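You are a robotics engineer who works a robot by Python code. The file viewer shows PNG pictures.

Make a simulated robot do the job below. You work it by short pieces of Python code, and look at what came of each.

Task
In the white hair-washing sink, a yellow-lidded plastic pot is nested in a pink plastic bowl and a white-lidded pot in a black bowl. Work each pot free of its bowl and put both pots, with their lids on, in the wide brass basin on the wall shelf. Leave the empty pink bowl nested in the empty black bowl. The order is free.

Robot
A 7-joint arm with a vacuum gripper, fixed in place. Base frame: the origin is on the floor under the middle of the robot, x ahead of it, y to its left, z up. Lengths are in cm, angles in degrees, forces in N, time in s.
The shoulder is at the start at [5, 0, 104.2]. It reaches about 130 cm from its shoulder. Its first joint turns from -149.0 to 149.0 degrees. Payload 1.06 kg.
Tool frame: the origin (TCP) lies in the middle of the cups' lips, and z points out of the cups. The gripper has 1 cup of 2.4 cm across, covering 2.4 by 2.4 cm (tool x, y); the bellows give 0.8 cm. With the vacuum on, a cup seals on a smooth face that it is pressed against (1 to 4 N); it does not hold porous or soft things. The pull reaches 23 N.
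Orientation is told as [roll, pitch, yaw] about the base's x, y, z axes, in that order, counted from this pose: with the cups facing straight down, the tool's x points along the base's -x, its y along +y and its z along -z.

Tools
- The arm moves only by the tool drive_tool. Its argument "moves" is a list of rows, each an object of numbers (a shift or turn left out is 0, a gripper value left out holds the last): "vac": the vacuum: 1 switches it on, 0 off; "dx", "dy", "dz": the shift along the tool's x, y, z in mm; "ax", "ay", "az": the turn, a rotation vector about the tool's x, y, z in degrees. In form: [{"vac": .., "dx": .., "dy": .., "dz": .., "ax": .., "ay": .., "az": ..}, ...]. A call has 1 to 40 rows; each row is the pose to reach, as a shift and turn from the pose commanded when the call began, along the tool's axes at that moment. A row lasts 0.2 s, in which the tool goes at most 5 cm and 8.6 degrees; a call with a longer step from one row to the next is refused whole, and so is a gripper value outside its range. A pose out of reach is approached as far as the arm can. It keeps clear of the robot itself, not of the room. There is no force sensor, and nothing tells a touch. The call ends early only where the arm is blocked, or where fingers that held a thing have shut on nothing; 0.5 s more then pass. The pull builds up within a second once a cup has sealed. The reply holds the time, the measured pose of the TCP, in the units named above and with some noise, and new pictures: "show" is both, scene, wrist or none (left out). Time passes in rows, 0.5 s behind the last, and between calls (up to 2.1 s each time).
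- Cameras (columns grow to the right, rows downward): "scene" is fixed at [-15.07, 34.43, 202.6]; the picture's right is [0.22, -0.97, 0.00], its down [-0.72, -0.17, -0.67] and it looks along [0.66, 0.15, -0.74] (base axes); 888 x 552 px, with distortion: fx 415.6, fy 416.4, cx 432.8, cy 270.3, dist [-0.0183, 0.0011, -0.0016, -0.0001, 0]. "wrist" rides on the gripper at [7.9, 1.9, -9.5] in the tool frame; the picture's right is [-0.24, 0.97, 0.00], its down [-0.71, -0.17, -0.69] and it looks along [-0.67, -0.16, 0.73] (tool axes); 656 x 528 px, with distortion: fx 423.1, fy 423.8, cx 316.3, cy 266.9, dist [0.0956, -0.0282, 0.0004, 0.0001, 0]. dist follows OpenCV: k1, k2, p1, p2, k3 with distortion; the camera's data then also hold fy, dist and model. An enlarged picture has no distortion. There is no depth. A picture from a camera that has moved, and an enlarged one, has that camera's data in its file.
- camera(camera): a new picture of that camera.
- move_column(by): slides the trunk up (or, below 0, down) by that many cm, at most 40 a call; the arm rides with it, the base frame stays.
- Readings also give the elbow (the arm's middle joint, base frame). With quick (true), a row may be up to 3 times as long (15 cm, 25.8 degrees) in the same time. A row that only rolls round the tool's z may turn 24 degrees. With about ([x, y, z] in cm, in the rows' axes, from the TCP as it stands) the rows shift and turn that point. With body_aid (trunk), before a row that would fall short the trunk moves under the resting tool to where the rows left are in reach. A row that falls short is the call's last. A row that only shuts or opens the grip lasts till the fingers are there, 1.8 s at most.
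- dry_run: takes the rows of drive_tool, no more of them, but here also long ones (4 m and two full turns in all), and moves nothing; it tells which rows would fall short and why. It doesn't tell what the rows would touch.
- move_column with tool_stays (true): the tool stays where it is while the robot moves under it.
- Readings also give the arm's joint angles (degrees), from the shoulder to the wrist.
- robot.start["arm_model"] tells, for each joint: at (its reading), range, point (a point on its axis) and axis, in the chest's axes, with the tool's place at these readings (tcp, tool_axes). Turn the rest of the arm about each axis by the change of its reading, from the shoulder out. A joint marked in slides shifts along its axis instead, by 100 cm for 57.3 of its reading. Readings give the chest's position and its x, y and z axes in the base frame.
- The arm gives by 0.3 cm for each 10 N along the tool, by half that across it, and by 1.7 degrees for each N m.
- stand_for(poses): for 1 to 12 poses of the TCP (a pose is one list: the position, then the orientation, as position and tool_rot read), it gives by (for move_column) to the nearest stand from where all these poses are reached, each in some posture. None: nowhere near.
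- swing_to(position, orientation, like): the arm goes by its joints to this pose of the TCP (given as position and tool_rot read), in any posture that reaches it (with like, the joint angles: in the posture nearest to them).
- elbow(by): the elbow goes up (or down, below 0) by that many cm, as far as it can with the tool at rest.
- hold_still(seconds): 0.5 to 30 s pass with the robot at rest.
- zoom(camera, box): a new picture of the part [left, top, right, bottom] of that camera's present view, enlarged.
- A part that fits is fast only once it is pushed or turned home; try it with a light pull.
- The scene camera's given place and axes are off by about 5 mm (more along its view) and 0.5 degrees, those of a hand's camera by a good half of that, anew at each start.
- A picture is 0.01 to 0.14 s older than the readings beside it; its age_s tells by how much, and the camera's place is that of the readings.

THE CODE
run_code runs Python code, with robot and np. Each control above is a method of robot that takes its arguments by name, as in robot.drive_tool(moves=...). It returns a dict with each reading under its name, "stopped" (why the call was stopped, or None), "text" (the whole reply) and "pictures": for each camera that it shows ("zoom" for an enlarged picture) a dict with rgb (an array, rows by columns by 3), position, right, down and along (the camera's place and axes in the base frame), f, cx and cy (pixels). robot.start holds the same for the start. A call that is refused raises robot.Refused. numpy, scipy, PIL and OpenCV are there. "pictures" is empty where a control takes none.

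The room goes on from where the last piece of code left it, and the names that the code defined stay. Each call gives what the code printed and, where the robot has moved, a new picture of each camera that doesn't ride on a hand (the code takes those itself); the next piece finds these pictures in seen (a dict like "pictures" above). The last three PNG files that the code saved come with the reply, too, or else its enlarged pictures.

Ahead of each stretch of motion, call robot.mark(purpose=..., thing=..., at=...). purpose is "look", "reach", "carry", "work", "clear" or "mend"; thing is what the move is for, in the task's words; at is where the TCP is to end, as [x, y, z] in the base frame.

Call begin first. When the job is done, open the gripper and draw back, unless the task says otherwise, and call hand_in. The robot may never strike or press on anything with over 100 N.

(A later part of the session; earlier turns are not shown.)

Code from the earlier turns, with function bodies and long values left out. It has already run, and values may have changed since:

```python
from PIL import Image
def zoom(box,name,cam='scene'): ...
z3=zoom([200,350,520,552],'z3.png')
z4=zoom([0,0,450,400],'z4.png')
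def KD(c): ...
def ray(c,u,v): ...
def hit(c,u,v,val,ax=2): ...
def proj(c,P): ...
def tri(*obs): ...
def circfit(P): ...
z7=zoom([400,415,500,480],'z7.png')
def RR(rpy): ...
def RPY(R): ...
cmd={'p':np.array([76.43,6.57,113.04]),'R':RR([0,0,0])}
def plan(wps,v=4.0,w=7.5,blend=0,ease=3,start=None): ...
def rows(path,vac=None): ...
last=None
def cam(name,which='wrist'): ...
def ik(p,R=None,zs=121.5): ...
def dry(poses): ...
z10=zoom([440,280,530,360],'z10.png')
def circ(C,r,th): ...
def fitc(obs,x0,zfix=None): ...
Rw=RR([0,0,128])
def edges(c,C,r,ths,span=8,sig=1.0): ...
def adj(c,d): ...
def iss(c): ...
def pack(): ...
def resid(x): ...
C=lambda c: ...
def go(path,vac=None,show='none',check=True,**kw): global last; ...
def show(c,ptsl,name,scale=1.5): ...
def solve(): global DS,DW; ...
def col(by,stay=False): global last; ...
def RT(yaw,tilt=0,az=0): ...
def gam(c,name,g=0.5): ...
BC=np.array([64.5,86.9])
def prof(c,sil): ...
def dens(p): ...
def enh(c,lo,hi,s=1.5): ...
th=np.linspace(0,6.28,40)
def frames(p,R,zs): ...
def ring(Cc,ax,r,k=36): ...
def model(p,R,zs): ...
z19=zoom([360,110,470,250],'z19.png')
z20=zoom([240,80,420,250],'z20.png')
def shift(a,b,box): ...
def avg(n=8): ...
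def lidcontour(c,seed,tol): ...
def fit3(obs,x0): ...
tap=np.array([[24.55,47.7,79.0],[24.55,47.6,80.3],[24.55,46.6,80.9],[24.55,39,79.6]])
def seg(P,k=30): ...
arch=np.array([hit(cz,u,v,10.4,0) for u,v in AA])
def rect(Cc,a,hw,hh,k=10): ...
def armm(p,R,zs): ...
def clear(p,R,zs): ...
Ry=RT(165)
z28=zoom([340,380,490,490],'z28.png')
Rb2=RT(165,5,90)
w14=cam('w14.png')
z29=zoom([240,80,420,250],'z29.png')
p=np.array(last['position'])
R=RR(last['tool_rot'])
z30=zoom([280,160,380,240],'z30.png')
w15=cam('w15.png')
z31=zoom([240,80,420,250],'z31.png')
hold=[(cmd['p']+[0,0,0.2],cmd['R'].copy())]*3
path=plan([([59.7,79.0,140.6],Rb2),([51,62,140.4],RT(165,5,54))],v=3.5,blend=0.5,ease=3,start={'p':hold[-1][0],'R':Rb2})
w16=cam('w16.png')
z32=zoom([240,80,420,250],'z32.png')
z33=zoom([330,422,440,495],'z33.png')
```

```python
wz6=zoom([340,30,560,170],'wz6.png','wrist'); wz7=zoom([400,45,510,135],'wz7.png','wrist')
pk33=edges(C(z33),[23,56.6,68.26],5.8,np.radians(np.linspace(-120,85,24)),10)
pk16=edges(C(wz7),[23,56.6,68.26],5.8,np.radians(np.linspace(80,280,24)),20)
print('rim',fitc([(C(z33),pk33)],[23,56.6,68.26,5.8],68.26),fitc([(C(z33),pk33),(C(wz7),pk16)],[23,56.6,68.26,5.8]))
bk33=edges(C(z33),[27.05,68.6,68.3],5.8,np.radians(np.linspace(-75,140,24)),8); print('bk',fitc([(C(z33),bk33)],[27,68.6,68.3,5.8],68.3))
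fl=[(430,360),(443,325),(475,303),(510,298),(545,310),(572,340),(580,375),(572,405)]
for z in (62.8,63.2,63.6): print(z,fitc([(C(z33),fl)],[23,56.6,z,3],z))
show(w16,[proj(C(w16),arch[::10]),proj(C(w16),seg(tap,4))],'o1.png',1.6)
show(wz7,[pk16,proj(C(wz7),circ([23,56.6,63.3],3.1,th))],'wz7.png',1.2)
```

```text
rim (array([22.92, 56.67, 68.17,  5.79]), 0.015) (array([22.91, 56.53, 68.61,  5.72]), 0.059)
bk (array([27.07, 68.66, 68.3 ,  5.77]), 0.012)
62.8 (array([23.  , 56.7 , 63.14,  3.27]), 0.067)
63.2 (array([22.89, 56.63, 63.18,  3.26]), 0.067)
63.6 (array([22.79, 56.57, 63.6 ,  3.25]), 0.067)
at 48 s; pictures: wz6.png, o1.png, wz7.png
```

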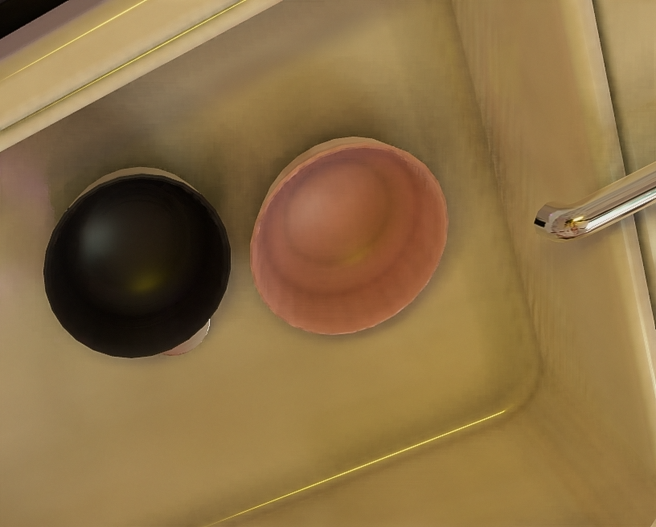

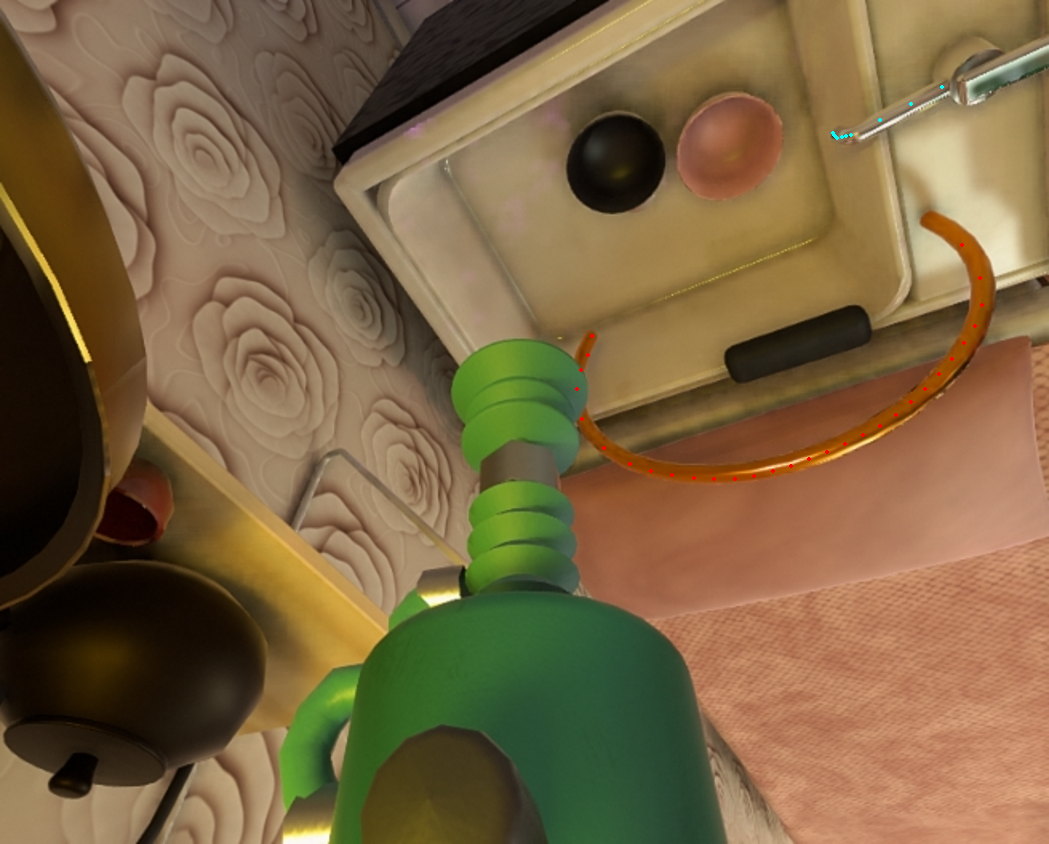

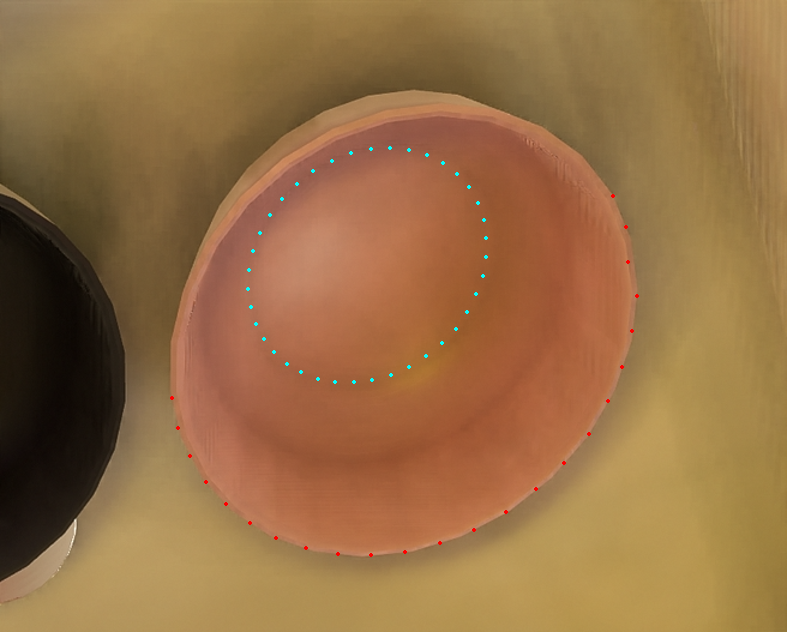

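```python
def intool(c,p,R):
    o=dict(c); o['position']=R.T@(c['position']-np.array(p))
    for k in ('right','down','along'): o[k]=R.T@c[k]
    return o
t30=intool(C(z30),[59.85,79.35,138.2],RR([-4.8,-1.2,164.9])); t10=intool(C(z10),[46.95,40.05,106],Rw); t19=intool(C(z19),[54.95,58.85,141.5],RR([-4.3,-2.5,112.1])); t28=intool(C(z28),[22.5,57,81.95],Ry)
def boxp(x0,x1,y,z0,z1):
    o=[]
    for z in (z0,z1): o.append(seg(np.array([[x0,-y,z],[x1,-y,z],[x1,y,z],[x0,y,z],[x0,-y,z]]),6))
    return o
B=boxp(-1.9,-4.4,1.6,-4.7,-9)
ims=[]
for t in (t30,t10,t19,t28):
    show(t,[proj(t,b) for b in B],'tmp.png',1.5); c=proj(t,[-1.,0,-5])[0]*1.5; ims.append(Image.open('tmp.png').crop((c[0]-200,c[1]-200,c[0]+200,c[1]+200)))
M=Image.new('RGB',(800,800))
for i,im in enumerate(ims): M.paste(im,(400*(i%2),400*(i//2)))
M.save('tmp.png')
```

```text
at 48 s; pictures: tmp.png
```

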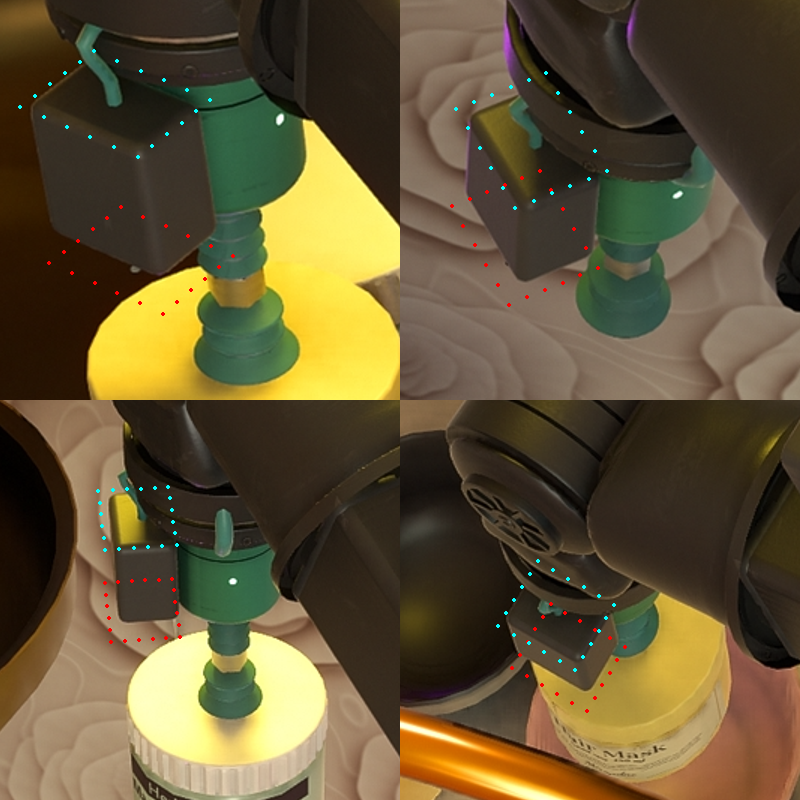

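```python
robot.mark(purpose='reach',thing='pink bowl',at=[22.92,56.65,63.0])
Rp=RT(162)
if col(-17.5):
    cmd['p'][2]=(last['position'][2]+avg()[0][2]+0.08)/2; zs=last['chest position'][2]
    path=plan([([25,57,80],Rp),([22.95,56.65,71],Rp),([22.9,56.65,65.5],Rp)],v=4.6,blend=1.0,ease=4)
    cl=[min(v[0] for v in clear(q,Rq,zs).values()) for q,Rq in path]; print(len(path),cl,clear([22.9,56.65,63],Rp,zs),ik([22.9,56.65,62.7],Rp,zs))
    if min(cl)>1.5:
        go(path,vac=0); w17=cam('w17.png'); z34=zoom([340,400,490,510],'z34.png'); print(avg())
```

```text
time: 51.3
position: [51.0, 62.11, 123.15]
tool_rot: [-4.7, 1.9, 165.0]
joint angles: [-53.4, 117.1, 10.4, 10.7, 0.1, -111.9, -111.5]
elbow: [44.6, 53.1, 137.59]
trunk travel left (down, up): [-53.4, 17.6]
chest position: [0.0, 0.06, 103.73]
chest axes: [[1.0, 0.0, 0.0], [0.0, 1.0, -0.0002], [0.0, 0.0002, 1.0]]
cmd [ 51.   62.  122.9]
18 [23.9, 23.3, 22.4, 21.0, 19.6, 18.1, 16.6, 14.8, 12.7, 10.5, 8.4, 6.3, 4.5, 3.2, 2.4, 2.0, 1.9, 1.9] {'spout': (1.5, 'fore'), 'lever': (4.2, 'tube'), 'arch': (1.9, 'tube')} {'az': np.float64(72.5), 'el': np.float64(-20.1), 'L': np.float64(63.3), 'j6': np.float64(69.9)}
time: 55.3
position: [22.9, 56.77, 65.23]
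tool_rot: [0.1, -0.1, 162.3]
joint angles: [-72.5, 72.2, 4.0, 4.3, 0.0, -72.1, -89.7]
elbow: [20.12, 47.85, 87.61]
joints allow a turn about the tool's z of: [260.0, -80.0]
trunk travel left (down, up): [-53.4, 17.6]
chest position: [0.0, 0.06, 103.72]
chest axes: [[1.0, 0.0, 0.0], [0.0, 1.0, -0.0002], [0.0, 0.0002, 1.0]]
cmd [22.9  56.65 65.5 ] [  0.   0. 162.]
(array([22.98, 56.69, 65.09]), array([ 0.08,  0.04, -0.41]), array([0., 0.]))
at 55 s; pictures: scene, w17.png, z34.png
```

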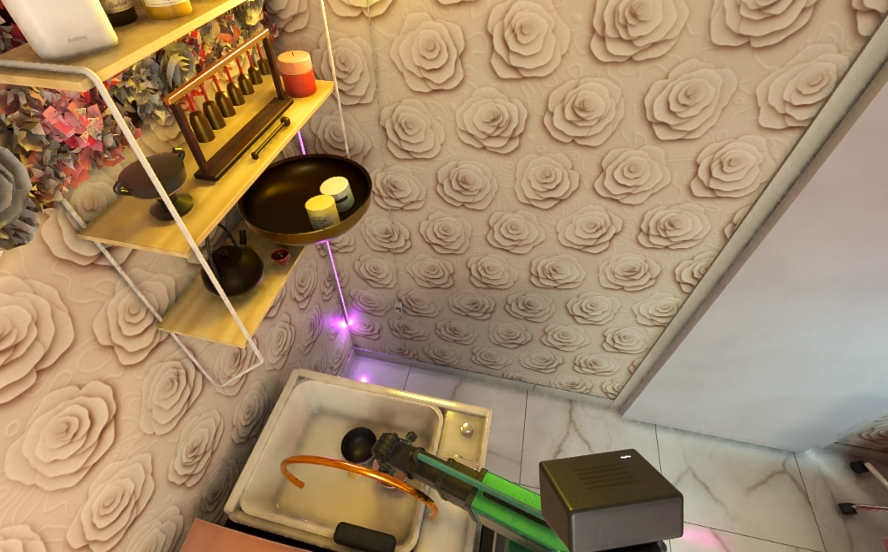

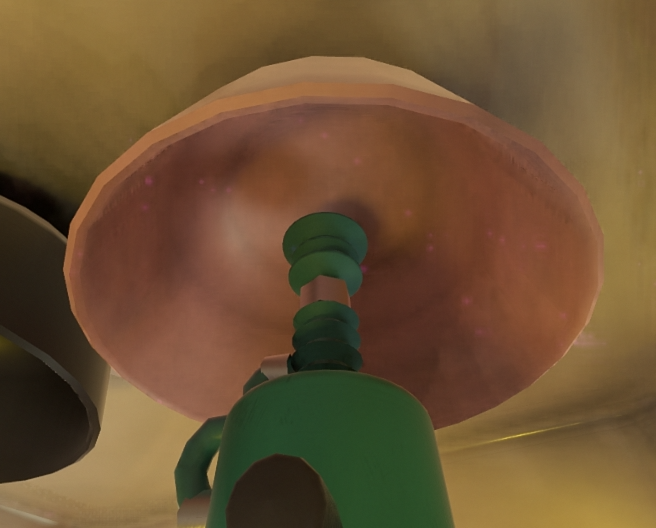

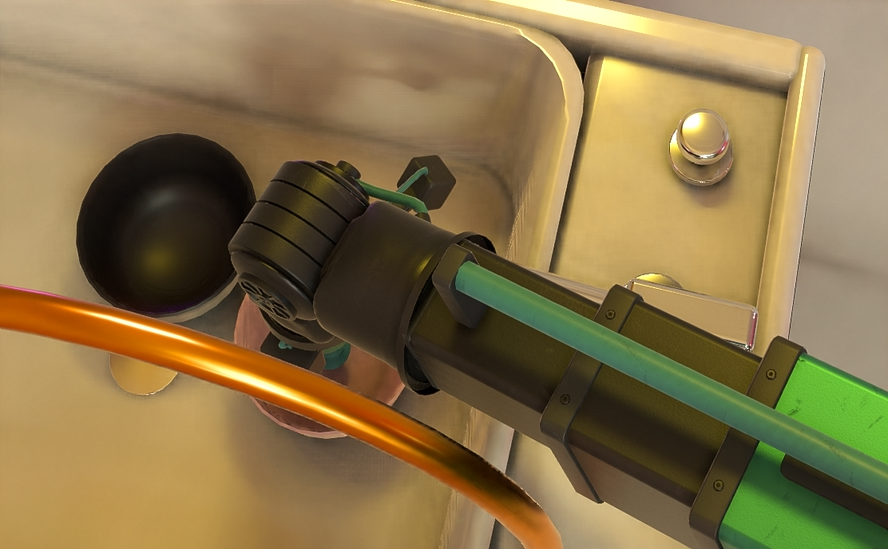

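```python
cmd['p']=np.array([22.88,56.75,65.2])
robot.mark(purpose='reach',thing='pink bowl',at=[22.92,56.65,62.9])
path=plan([([22.92,56.65,62.9],Rp)],v=1.2,ease=2)
go(path+[path[-1]]*2,vac=1); w18=cam('w18.png'); print(avg()); print('cup',shift(w17,w18,(285,215,365,300)))
```

```text
time: 56.3
position: [22.85, 56.65, 63.29]
tool_rot: [0.1, -0.1, 162.3]
joint angles: [-72.4, 70.4, 4.2, 4.4, 0.0, -70.4, -89.7]
elbow: [20.11, 47.73, 85.95]
joints allow a turn about the tool's z of: [260.0, -80.0]
trunk travel left (down, up): [-53.4, 17.6]
chest position: [-0.01, 0.02, 103.73]
chest axes: [[1.0, -0.0001, 0.0001], [0.0001, 1.0, 0.0002], [-0.0001, -0.0002, 1.0]]
cmd [22.92 56.65 62.9 ] [  0.   0. 162.]
(array([22.96, 56.47, 63.16]), array([ 0.04, -0.18,  0.26]), array([0., 0.]))
cup [-0.41 -0.09  0.83]
at 56 s; pictures: scene, w18.png
```

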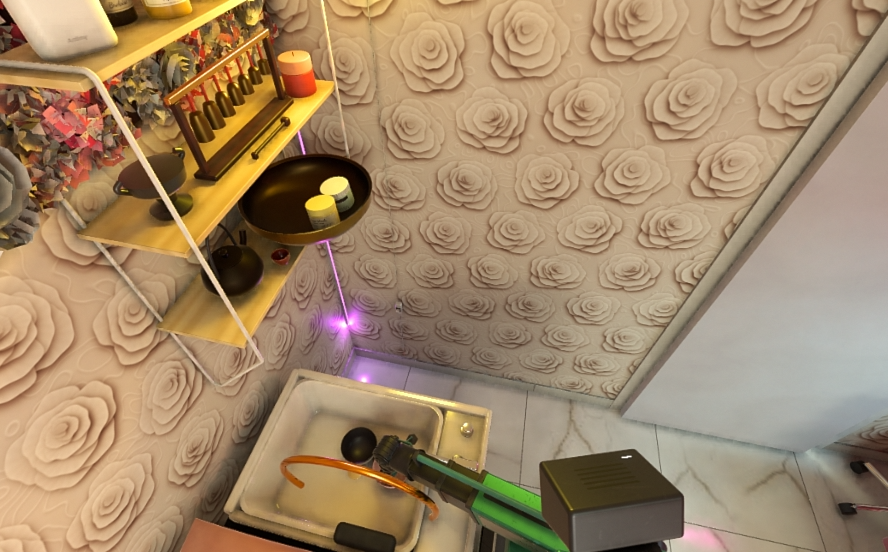

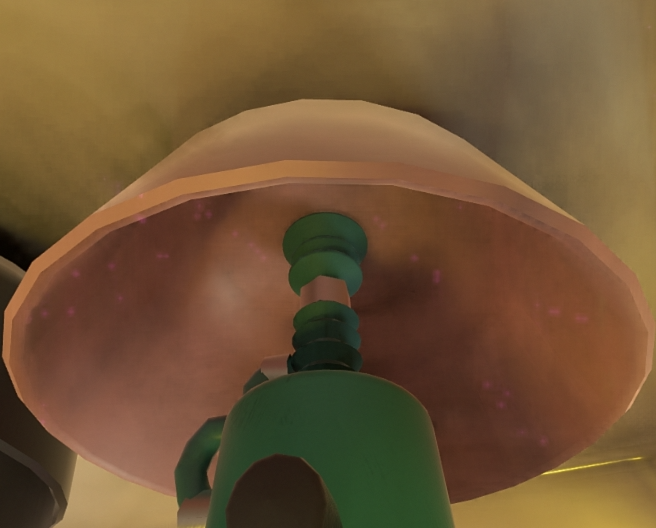

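```python
Rk=RT(152)
robot.mark(purpose='carry',thing='pink bowl',at=[27.07,68.62,64.8])
path=plan([([22.92,56.65,70.5],Rp),([27.07,68.62,70.5],Rk),([27.07,68.62,66.8],Rk)],v=2.4,blend=0.7,ease=3)
for q,Rq in path: print(q,clear(q,Rq,103.7))
go(path,vac=1); w19=cam('w19.png'); z35=zoom([310,395,420,480],'z35.png'); print(avg())
```

```text
[22.92 56.65 63.7 ] {'spout': (2.0, 'fore'), 'lever': (4.5, 'tube'), 'arch': (1.9, 'tube')}
[22.92 56.65 65.3 ] {'spout': (3.0, 'fore'), 'lever': (5.2, 'tube'), 'arch': (1.9, 'tube')}
[22.92 56.65 67.69] {'spout': (3.8, 'cam'), 'lever': (6.4, 'tube'), 'arch': (1.9, 'tube')}
[23.01 56.9  69.82] {'spout': (4.1, 'cam'), 'lever': (7.8, 'tube'), 'arch': (2.0, 'tube')}
[23.57 58.53 70.5 ] {'spout': (5.4, 'cam'), 'lever': (8.3, 'tube'), 'arch': (2.1, 'tube')}
[24.36 60.79 70.5 ] {'spout': (7.1, 'fore'), 'lever': (8.4, 'tube'), 'arch': (2.2, 'tube')}
[25.14 63.06 70.5 ] {'spout': (7.8, 'tube'), 'lever': (8.6, 'tube'), 'arch': (2.2, 'tube')}
[25.93 65.32 70.5 ] {'spout': (8.2, 'tube'), 'lever': (8.9, 'tube'), 'arch': (2.3, 'tube')}
[26.69 67.52 70.43] {'spout': (8.5, 'tube'), 'lever': (9.1, 'tube'), 'arch': (2.3, 'tube')}
[27.06 68.59 69.16] {'spout': (7.7, 'tube'), 'lever': (8.5, 'tube'), 'arch': (2.3, 'tube')}
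[27.07 68.62 67.6 ] {'spout': (6.6, 'tube'), 'lever': (7.7, 'tube'), 'arch': (2.2, 'tube')}
[27.07 68.62 66.8 ] {'spout': (6.1, 'tube'), 'lever': (7.2, 'tube'), 'arch': (2.2, 'tube')}
time: 59.1
position: [27.32, 68.65, 66.81]
tool_rot: [-0.2, -0.2, 152.2]
joint angles: [-72.0, 76.4, 7.4, 7.6, 0.2, -76.1, -80.3]
elbow: [24.38, 59.01, 88.71]
joints allow a turn about the tool's z of: [250.0, -90.0]
trunk travel left (down, up): [-53.4, 17.6]
chest position: [-0.01, 0.05, 103.72]
chest axes: [[1.0, 0.0, 0.0001], [0.0, 1.0, -0.0001], [-0.0001, 0.0001, 1.0]]
cmd [27.07 68.62 66.8 ] [  0.   0. 152.]
(array([27.32, 68.37, 66.7 ]), array([ 0.25, -0.25, -0.1 ]), array([0., 0.]))
at 59 s; pictures: scene, w19.png, z35.png
```

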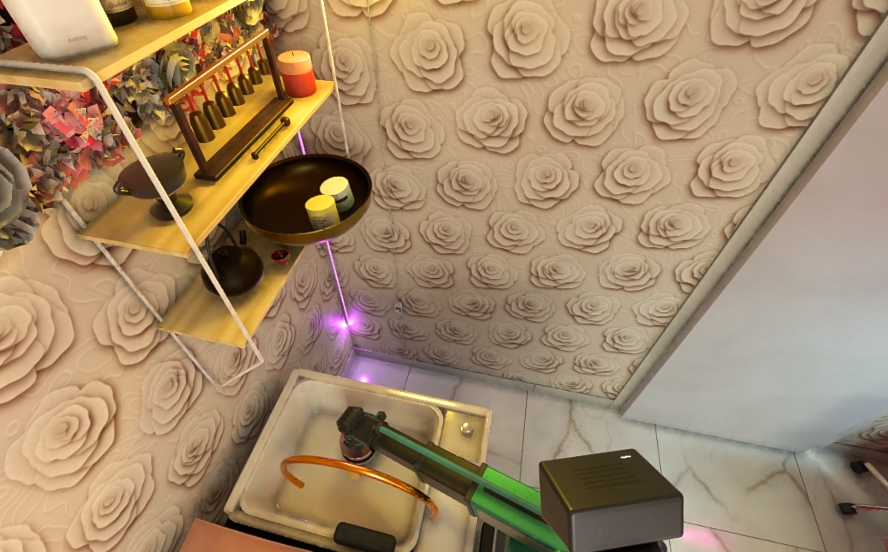

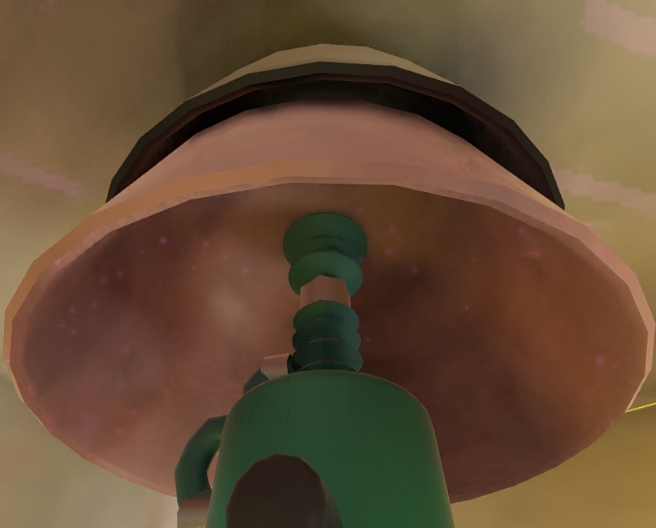

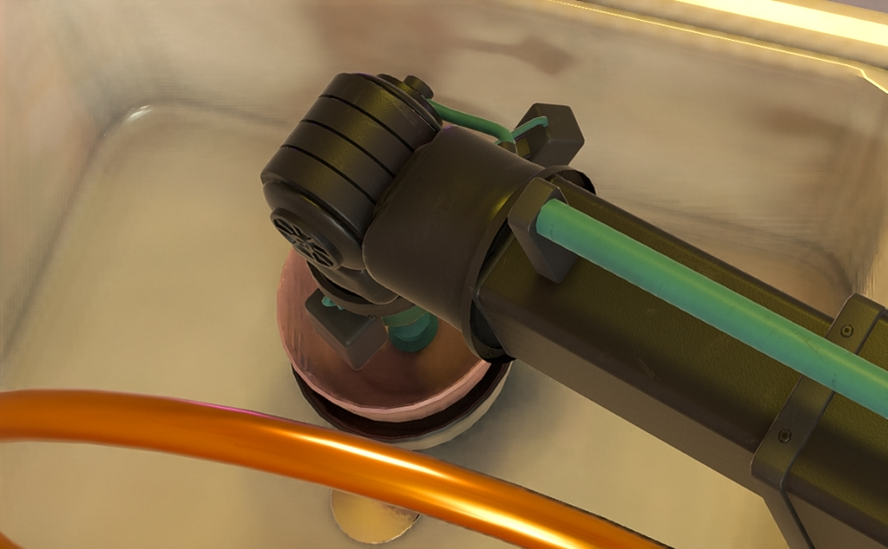

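```python
c=C(w19)
pk19=[(290,160),(382,165),(500,187),(580,222),(636,271),(654,325),(648,380),(600,443),(515,485),(130,480),(50,433),(12,385),(3,320),(30,265),(100,213),(200,175)]
bk19=[(108,196),(119,168),(143,135),(189,100),(250,73),(322,62),(390,66),(460,86),(516,121),(548,160),(563,200)]
for z in (71.6,71.8,72.0): print('pk',fitc([(c,pk19)],[27,68.6,z,5.8],z))
for z in (68.1,68.3,68.5): print('bk',fitc([(c,bk19)],[27,68.6,z,5.8],z))
sil=dens([(112,199),(160,157),(200,132),(250,110),(302,99),(360,100),(420,116),(470,143),(520,180),(560,208)])
x,_=fitc([(c,pk19)],[27,68.6,71.8,5.8],71.8)
for z in np.arange(66.4,71.8,0.5):
    P=np.array([hit(c,u,v,z) for u,v in sil]); print(round(z-66.8,1),np.hypot(*(P[:,:2]-x[:2]).T).min().round(2))
```

```text
pk (array([26.75, 68.97, 71.6 ,  6.25]), 0.028)
pk (array([27.04, 68.73, 71.81,  5.98]), 0.026)
pk (array([27.34, 68.48, 72.05,  5.71]), 0.025)
bk (array([26.89, 68.62, 68.1 ,  5.9 ]), 0.01)
bk (array([27.06, 68.49, 68.3 ,  5.75]), 0.01)
bk (array([27.22, 68.36, 68.5 ,  5.61]), 0.01)
-0.4 4.53
0.1 4.73
0.6 4.93
1.1 5.11
1.6 5.25
2.1 5.37
2.6 5.47
3.1 5.57
3.6 5.67
4.1 5.78
4.6 5.91
at 59 s; pictures: none, as the robot has not moved
```

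```python
path=plan([([26.98,68.55,64.7],Rk)],v=0.8,ease=1)
go(path,vac=1); w20=cam('w20.png'); z36=zoom([310,395,420,480],'z36.png'); print(avg()); print(shift(w19,w20,(250,150,420,200)))
```

```text
time: 60.2
position: [27.12, 68.52, 65.57]
tool_rot: [-0.4, -0.4, 152.2]
joint angles: [-72.1, 75.2, 7.5, 7.7, 0.2, -74.8, -80.2]
elbow: [24.16, 59.02, 87.09]
joints allow a turn about the tool's z of: [250.0, -90.0]
trunk travel left (down, up): [-53.4, 17.6]
chest position: [0.02, -0.05, 103.81]
chest axes: [[1.0, -0.0001, 0.0004], [0.0001, 1.0, 0.0009], [-0.0004, -0.0009, 1.0]]
cmd [26.98 68.55 64.7 ] [  0.   0. 152.]
(array([27.14, 68.34, 65.28]), array([ 0.16, -0.21,  0.58]), array([0., 0.]))
[0.4  8.83 0.97]
at 60 s; pictures: scene, w20.png, z36.png
```

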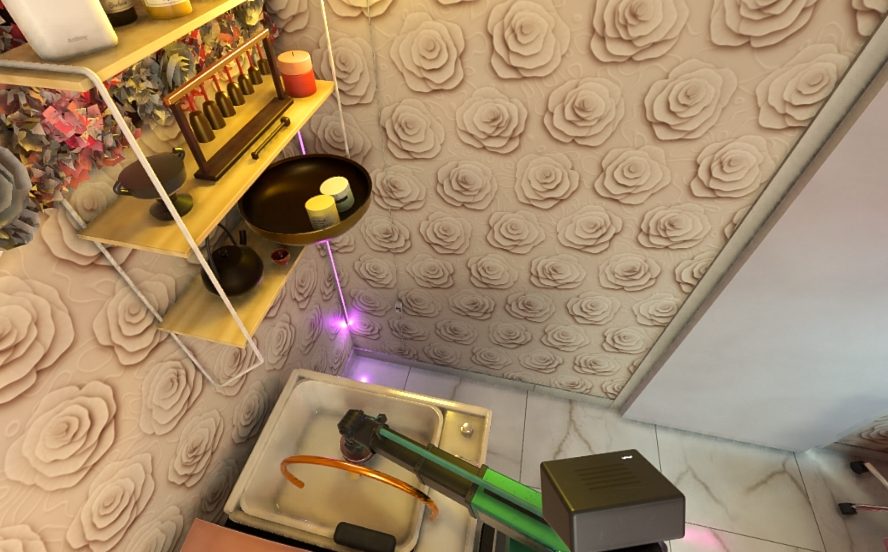

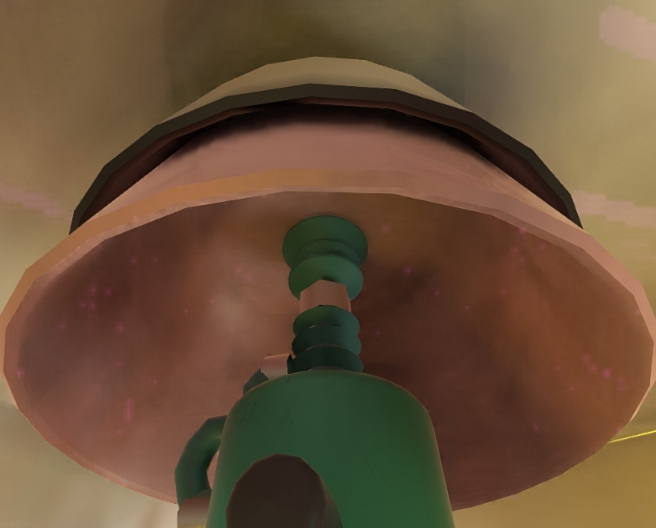

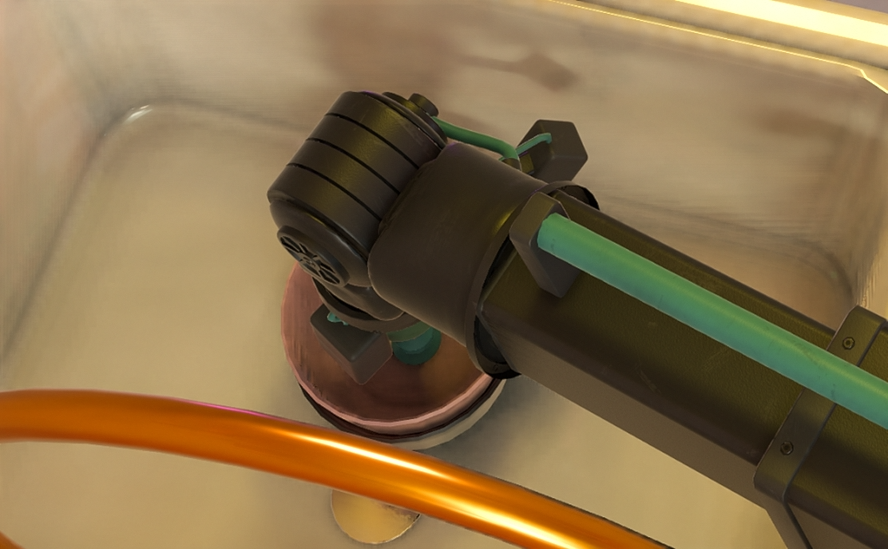

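```python
robot.mark(purpose='clear',thing='pink bowl',at=[43,50,98])
hold=[(cmd['p']+[0,0,0.6],cmd['R'].copy())]*3
path=plan([([27.0,68.55,78],Rk),([43,50,98],Rk)],v=4.2,blend=1.0,ease=4,start={'p':hold[-1][0],'R':Rk})
for q,Rq in path: print(q,min(v[0] for v in clear(q,Rq,103.7).values()))
go(hold+path,vac=0); w21=cam('w21.png'); z37=zoom([315,410,405,475],'z37.png'); z38=zoom([240,80,420,250],'z38.png')
print('basin',shift(z20,z38,(140,380,330,535)),'pots',shift(z32,z38,(360,310,525,485)))
```

```text
[26.98 68.55 66.31] 2.2
[26.98 68.55 68.32] 2.2
[26.99 68.55 71.34] 2.4
[27.09 68.44 75.3 ] 2.7
[27.98 67.41 78.69] 3.7
[29.75 65.36 81.44] 5.4
[31.79 63.   83.98] 7.5
[33.83 60.64 86.53] 9.7
[35.86 58.27 89.08] 11.9
[37.9  55.91 91.63] 14.1
[39.94 53.55 94.18] 16.0
[41.47 51.77 96.09] 17.5
[42.49 50.59 97.36] 18.5
[43. 50. 98.] 19.1
time: 64.0
position: [43.25, 50.04, 98.24]
tool_rot: [-0.1, 0.1, 152.3]
joint angles: [-52.6, 102.4, 4.6, 4.8, 0.0, -102.3, -99.6]
elbow: [37.35, 42.45, 115.06]
joints allow a turn about the tool's z of: [270.0, -70.0]
trunk travel left (down, up): [-53.4, 17.6]
chest position: [-0.09, 0.04, 103.7]
chest axes: [[1.0, 0.0, 0.0001], [0.0, 1.0, -0.0002], [-0.0001, 0.0002, 1.0]]
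cmd [43. 50. 98.] [  0.   0. 152.]
basin [-0.   -0.02  1.  ] pots [0.01 0.   1.  ]
at 64 s; pictures: scene, w21.png, z37.png, z38.png
```

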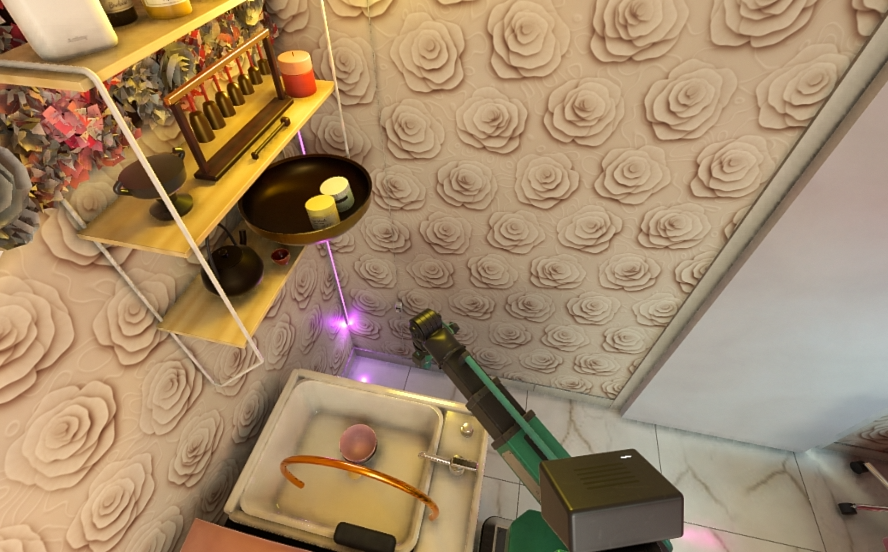

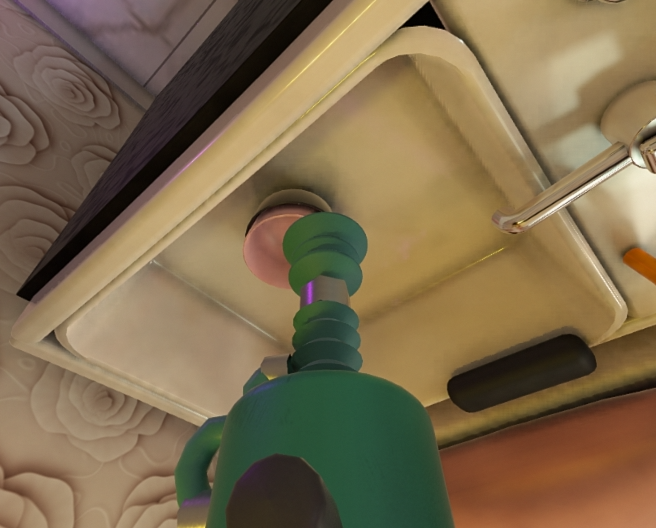

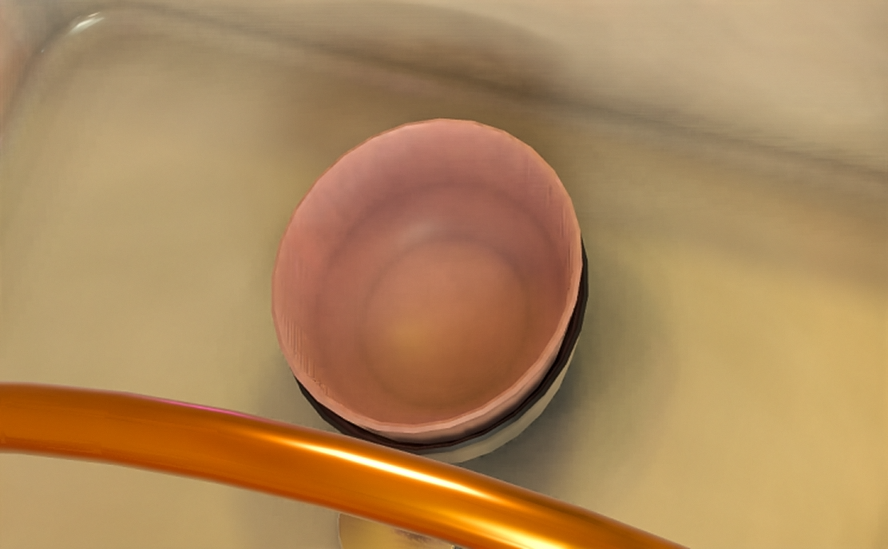

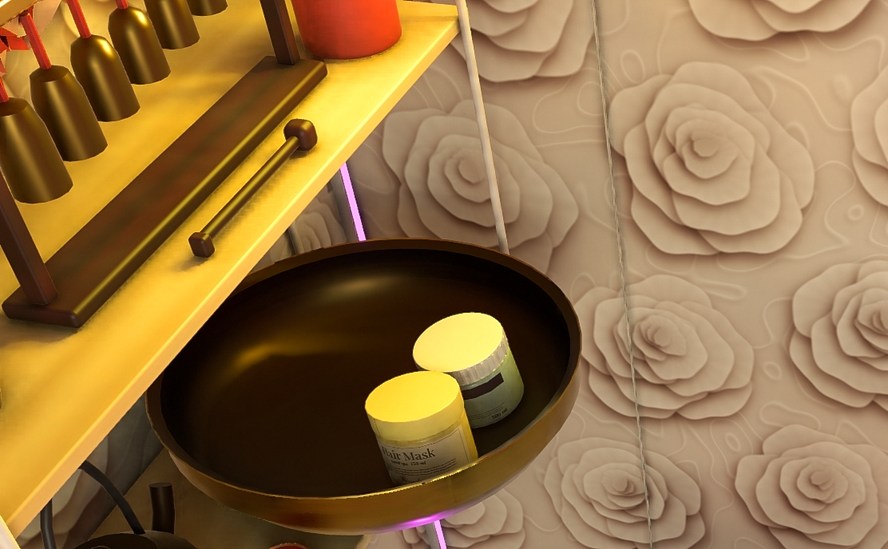

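```python
e=edges(C(z37),[27.05,68.6,70.5],5.8,np.radians(np.linspace(-60,110,24)),8)
print('pink',fitc([(C(z37),e)],[27,68.6,70.5,5.8],70.5))
a=zoom([200,350,520,552],'a.png'); b=zoom([0,0,450,400],'b.png')
d1=np.abs(a['rgb'].astype(int)-z3['rgb']).max(2); d2=np.abs(b['rgb'].astype(int)-z4['rgb']).max(2)
Image.fromarray(np.clip(np.vstack([d1,d2])*3,0,255).astype(np.uint8)).save('d.png')
```

```text
pink (array([27.11, 68.63, 70.49,  5.74]), 0.023)
at 64 s; pictures: a.png, b.png, d.png
```

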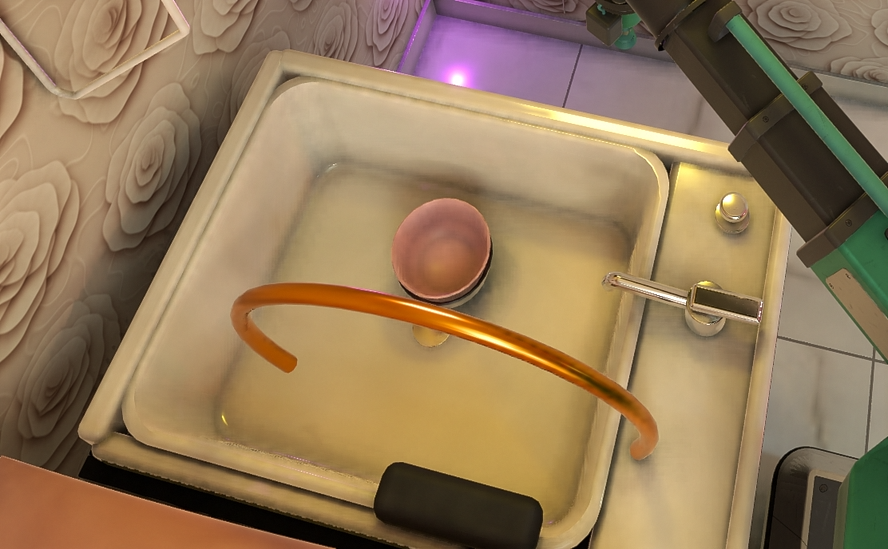

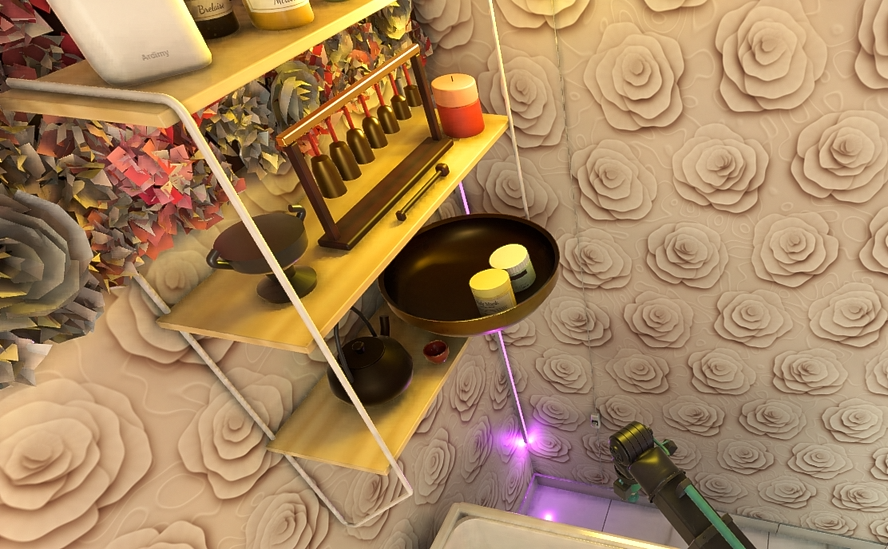

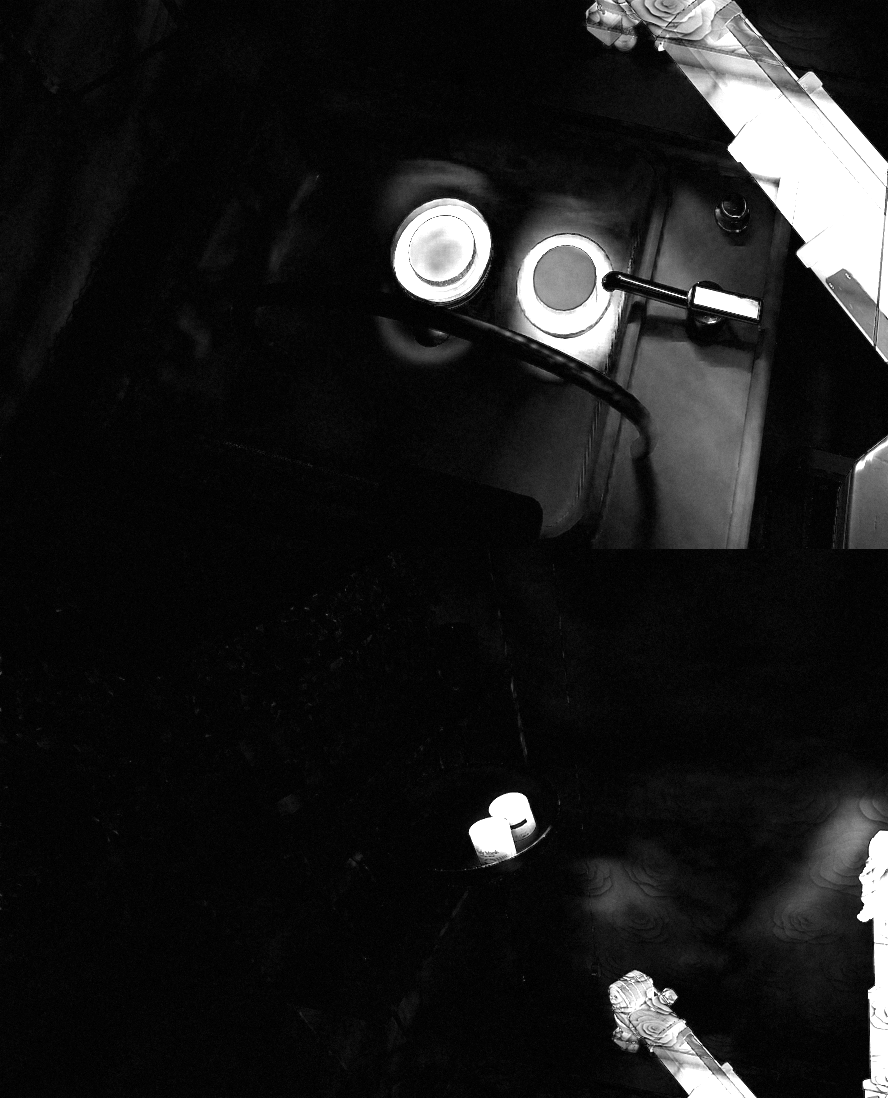

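```python
a=zoom([400,415,500,480],'a.png'); Image.fromarray(np.vstack([z7['rgb'][270:540,130:760],a['rgb'][270:540,130:760]])).save('a.png')
```

```text
at 64 s; pictures: a.png
```

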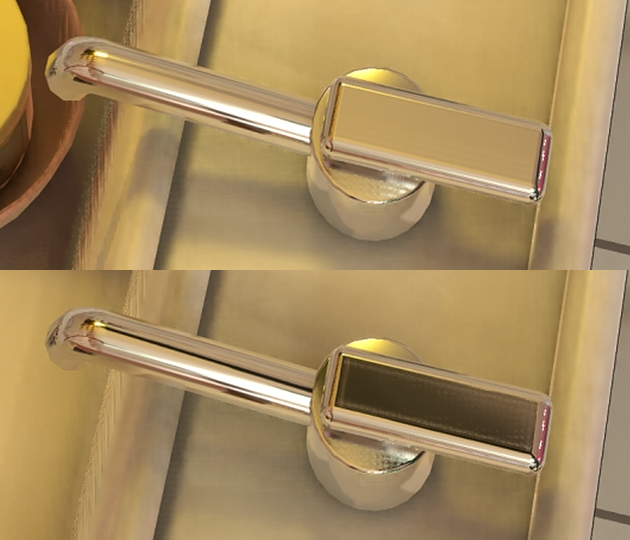

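Request:
hand_in()

```text
Handed in.
```

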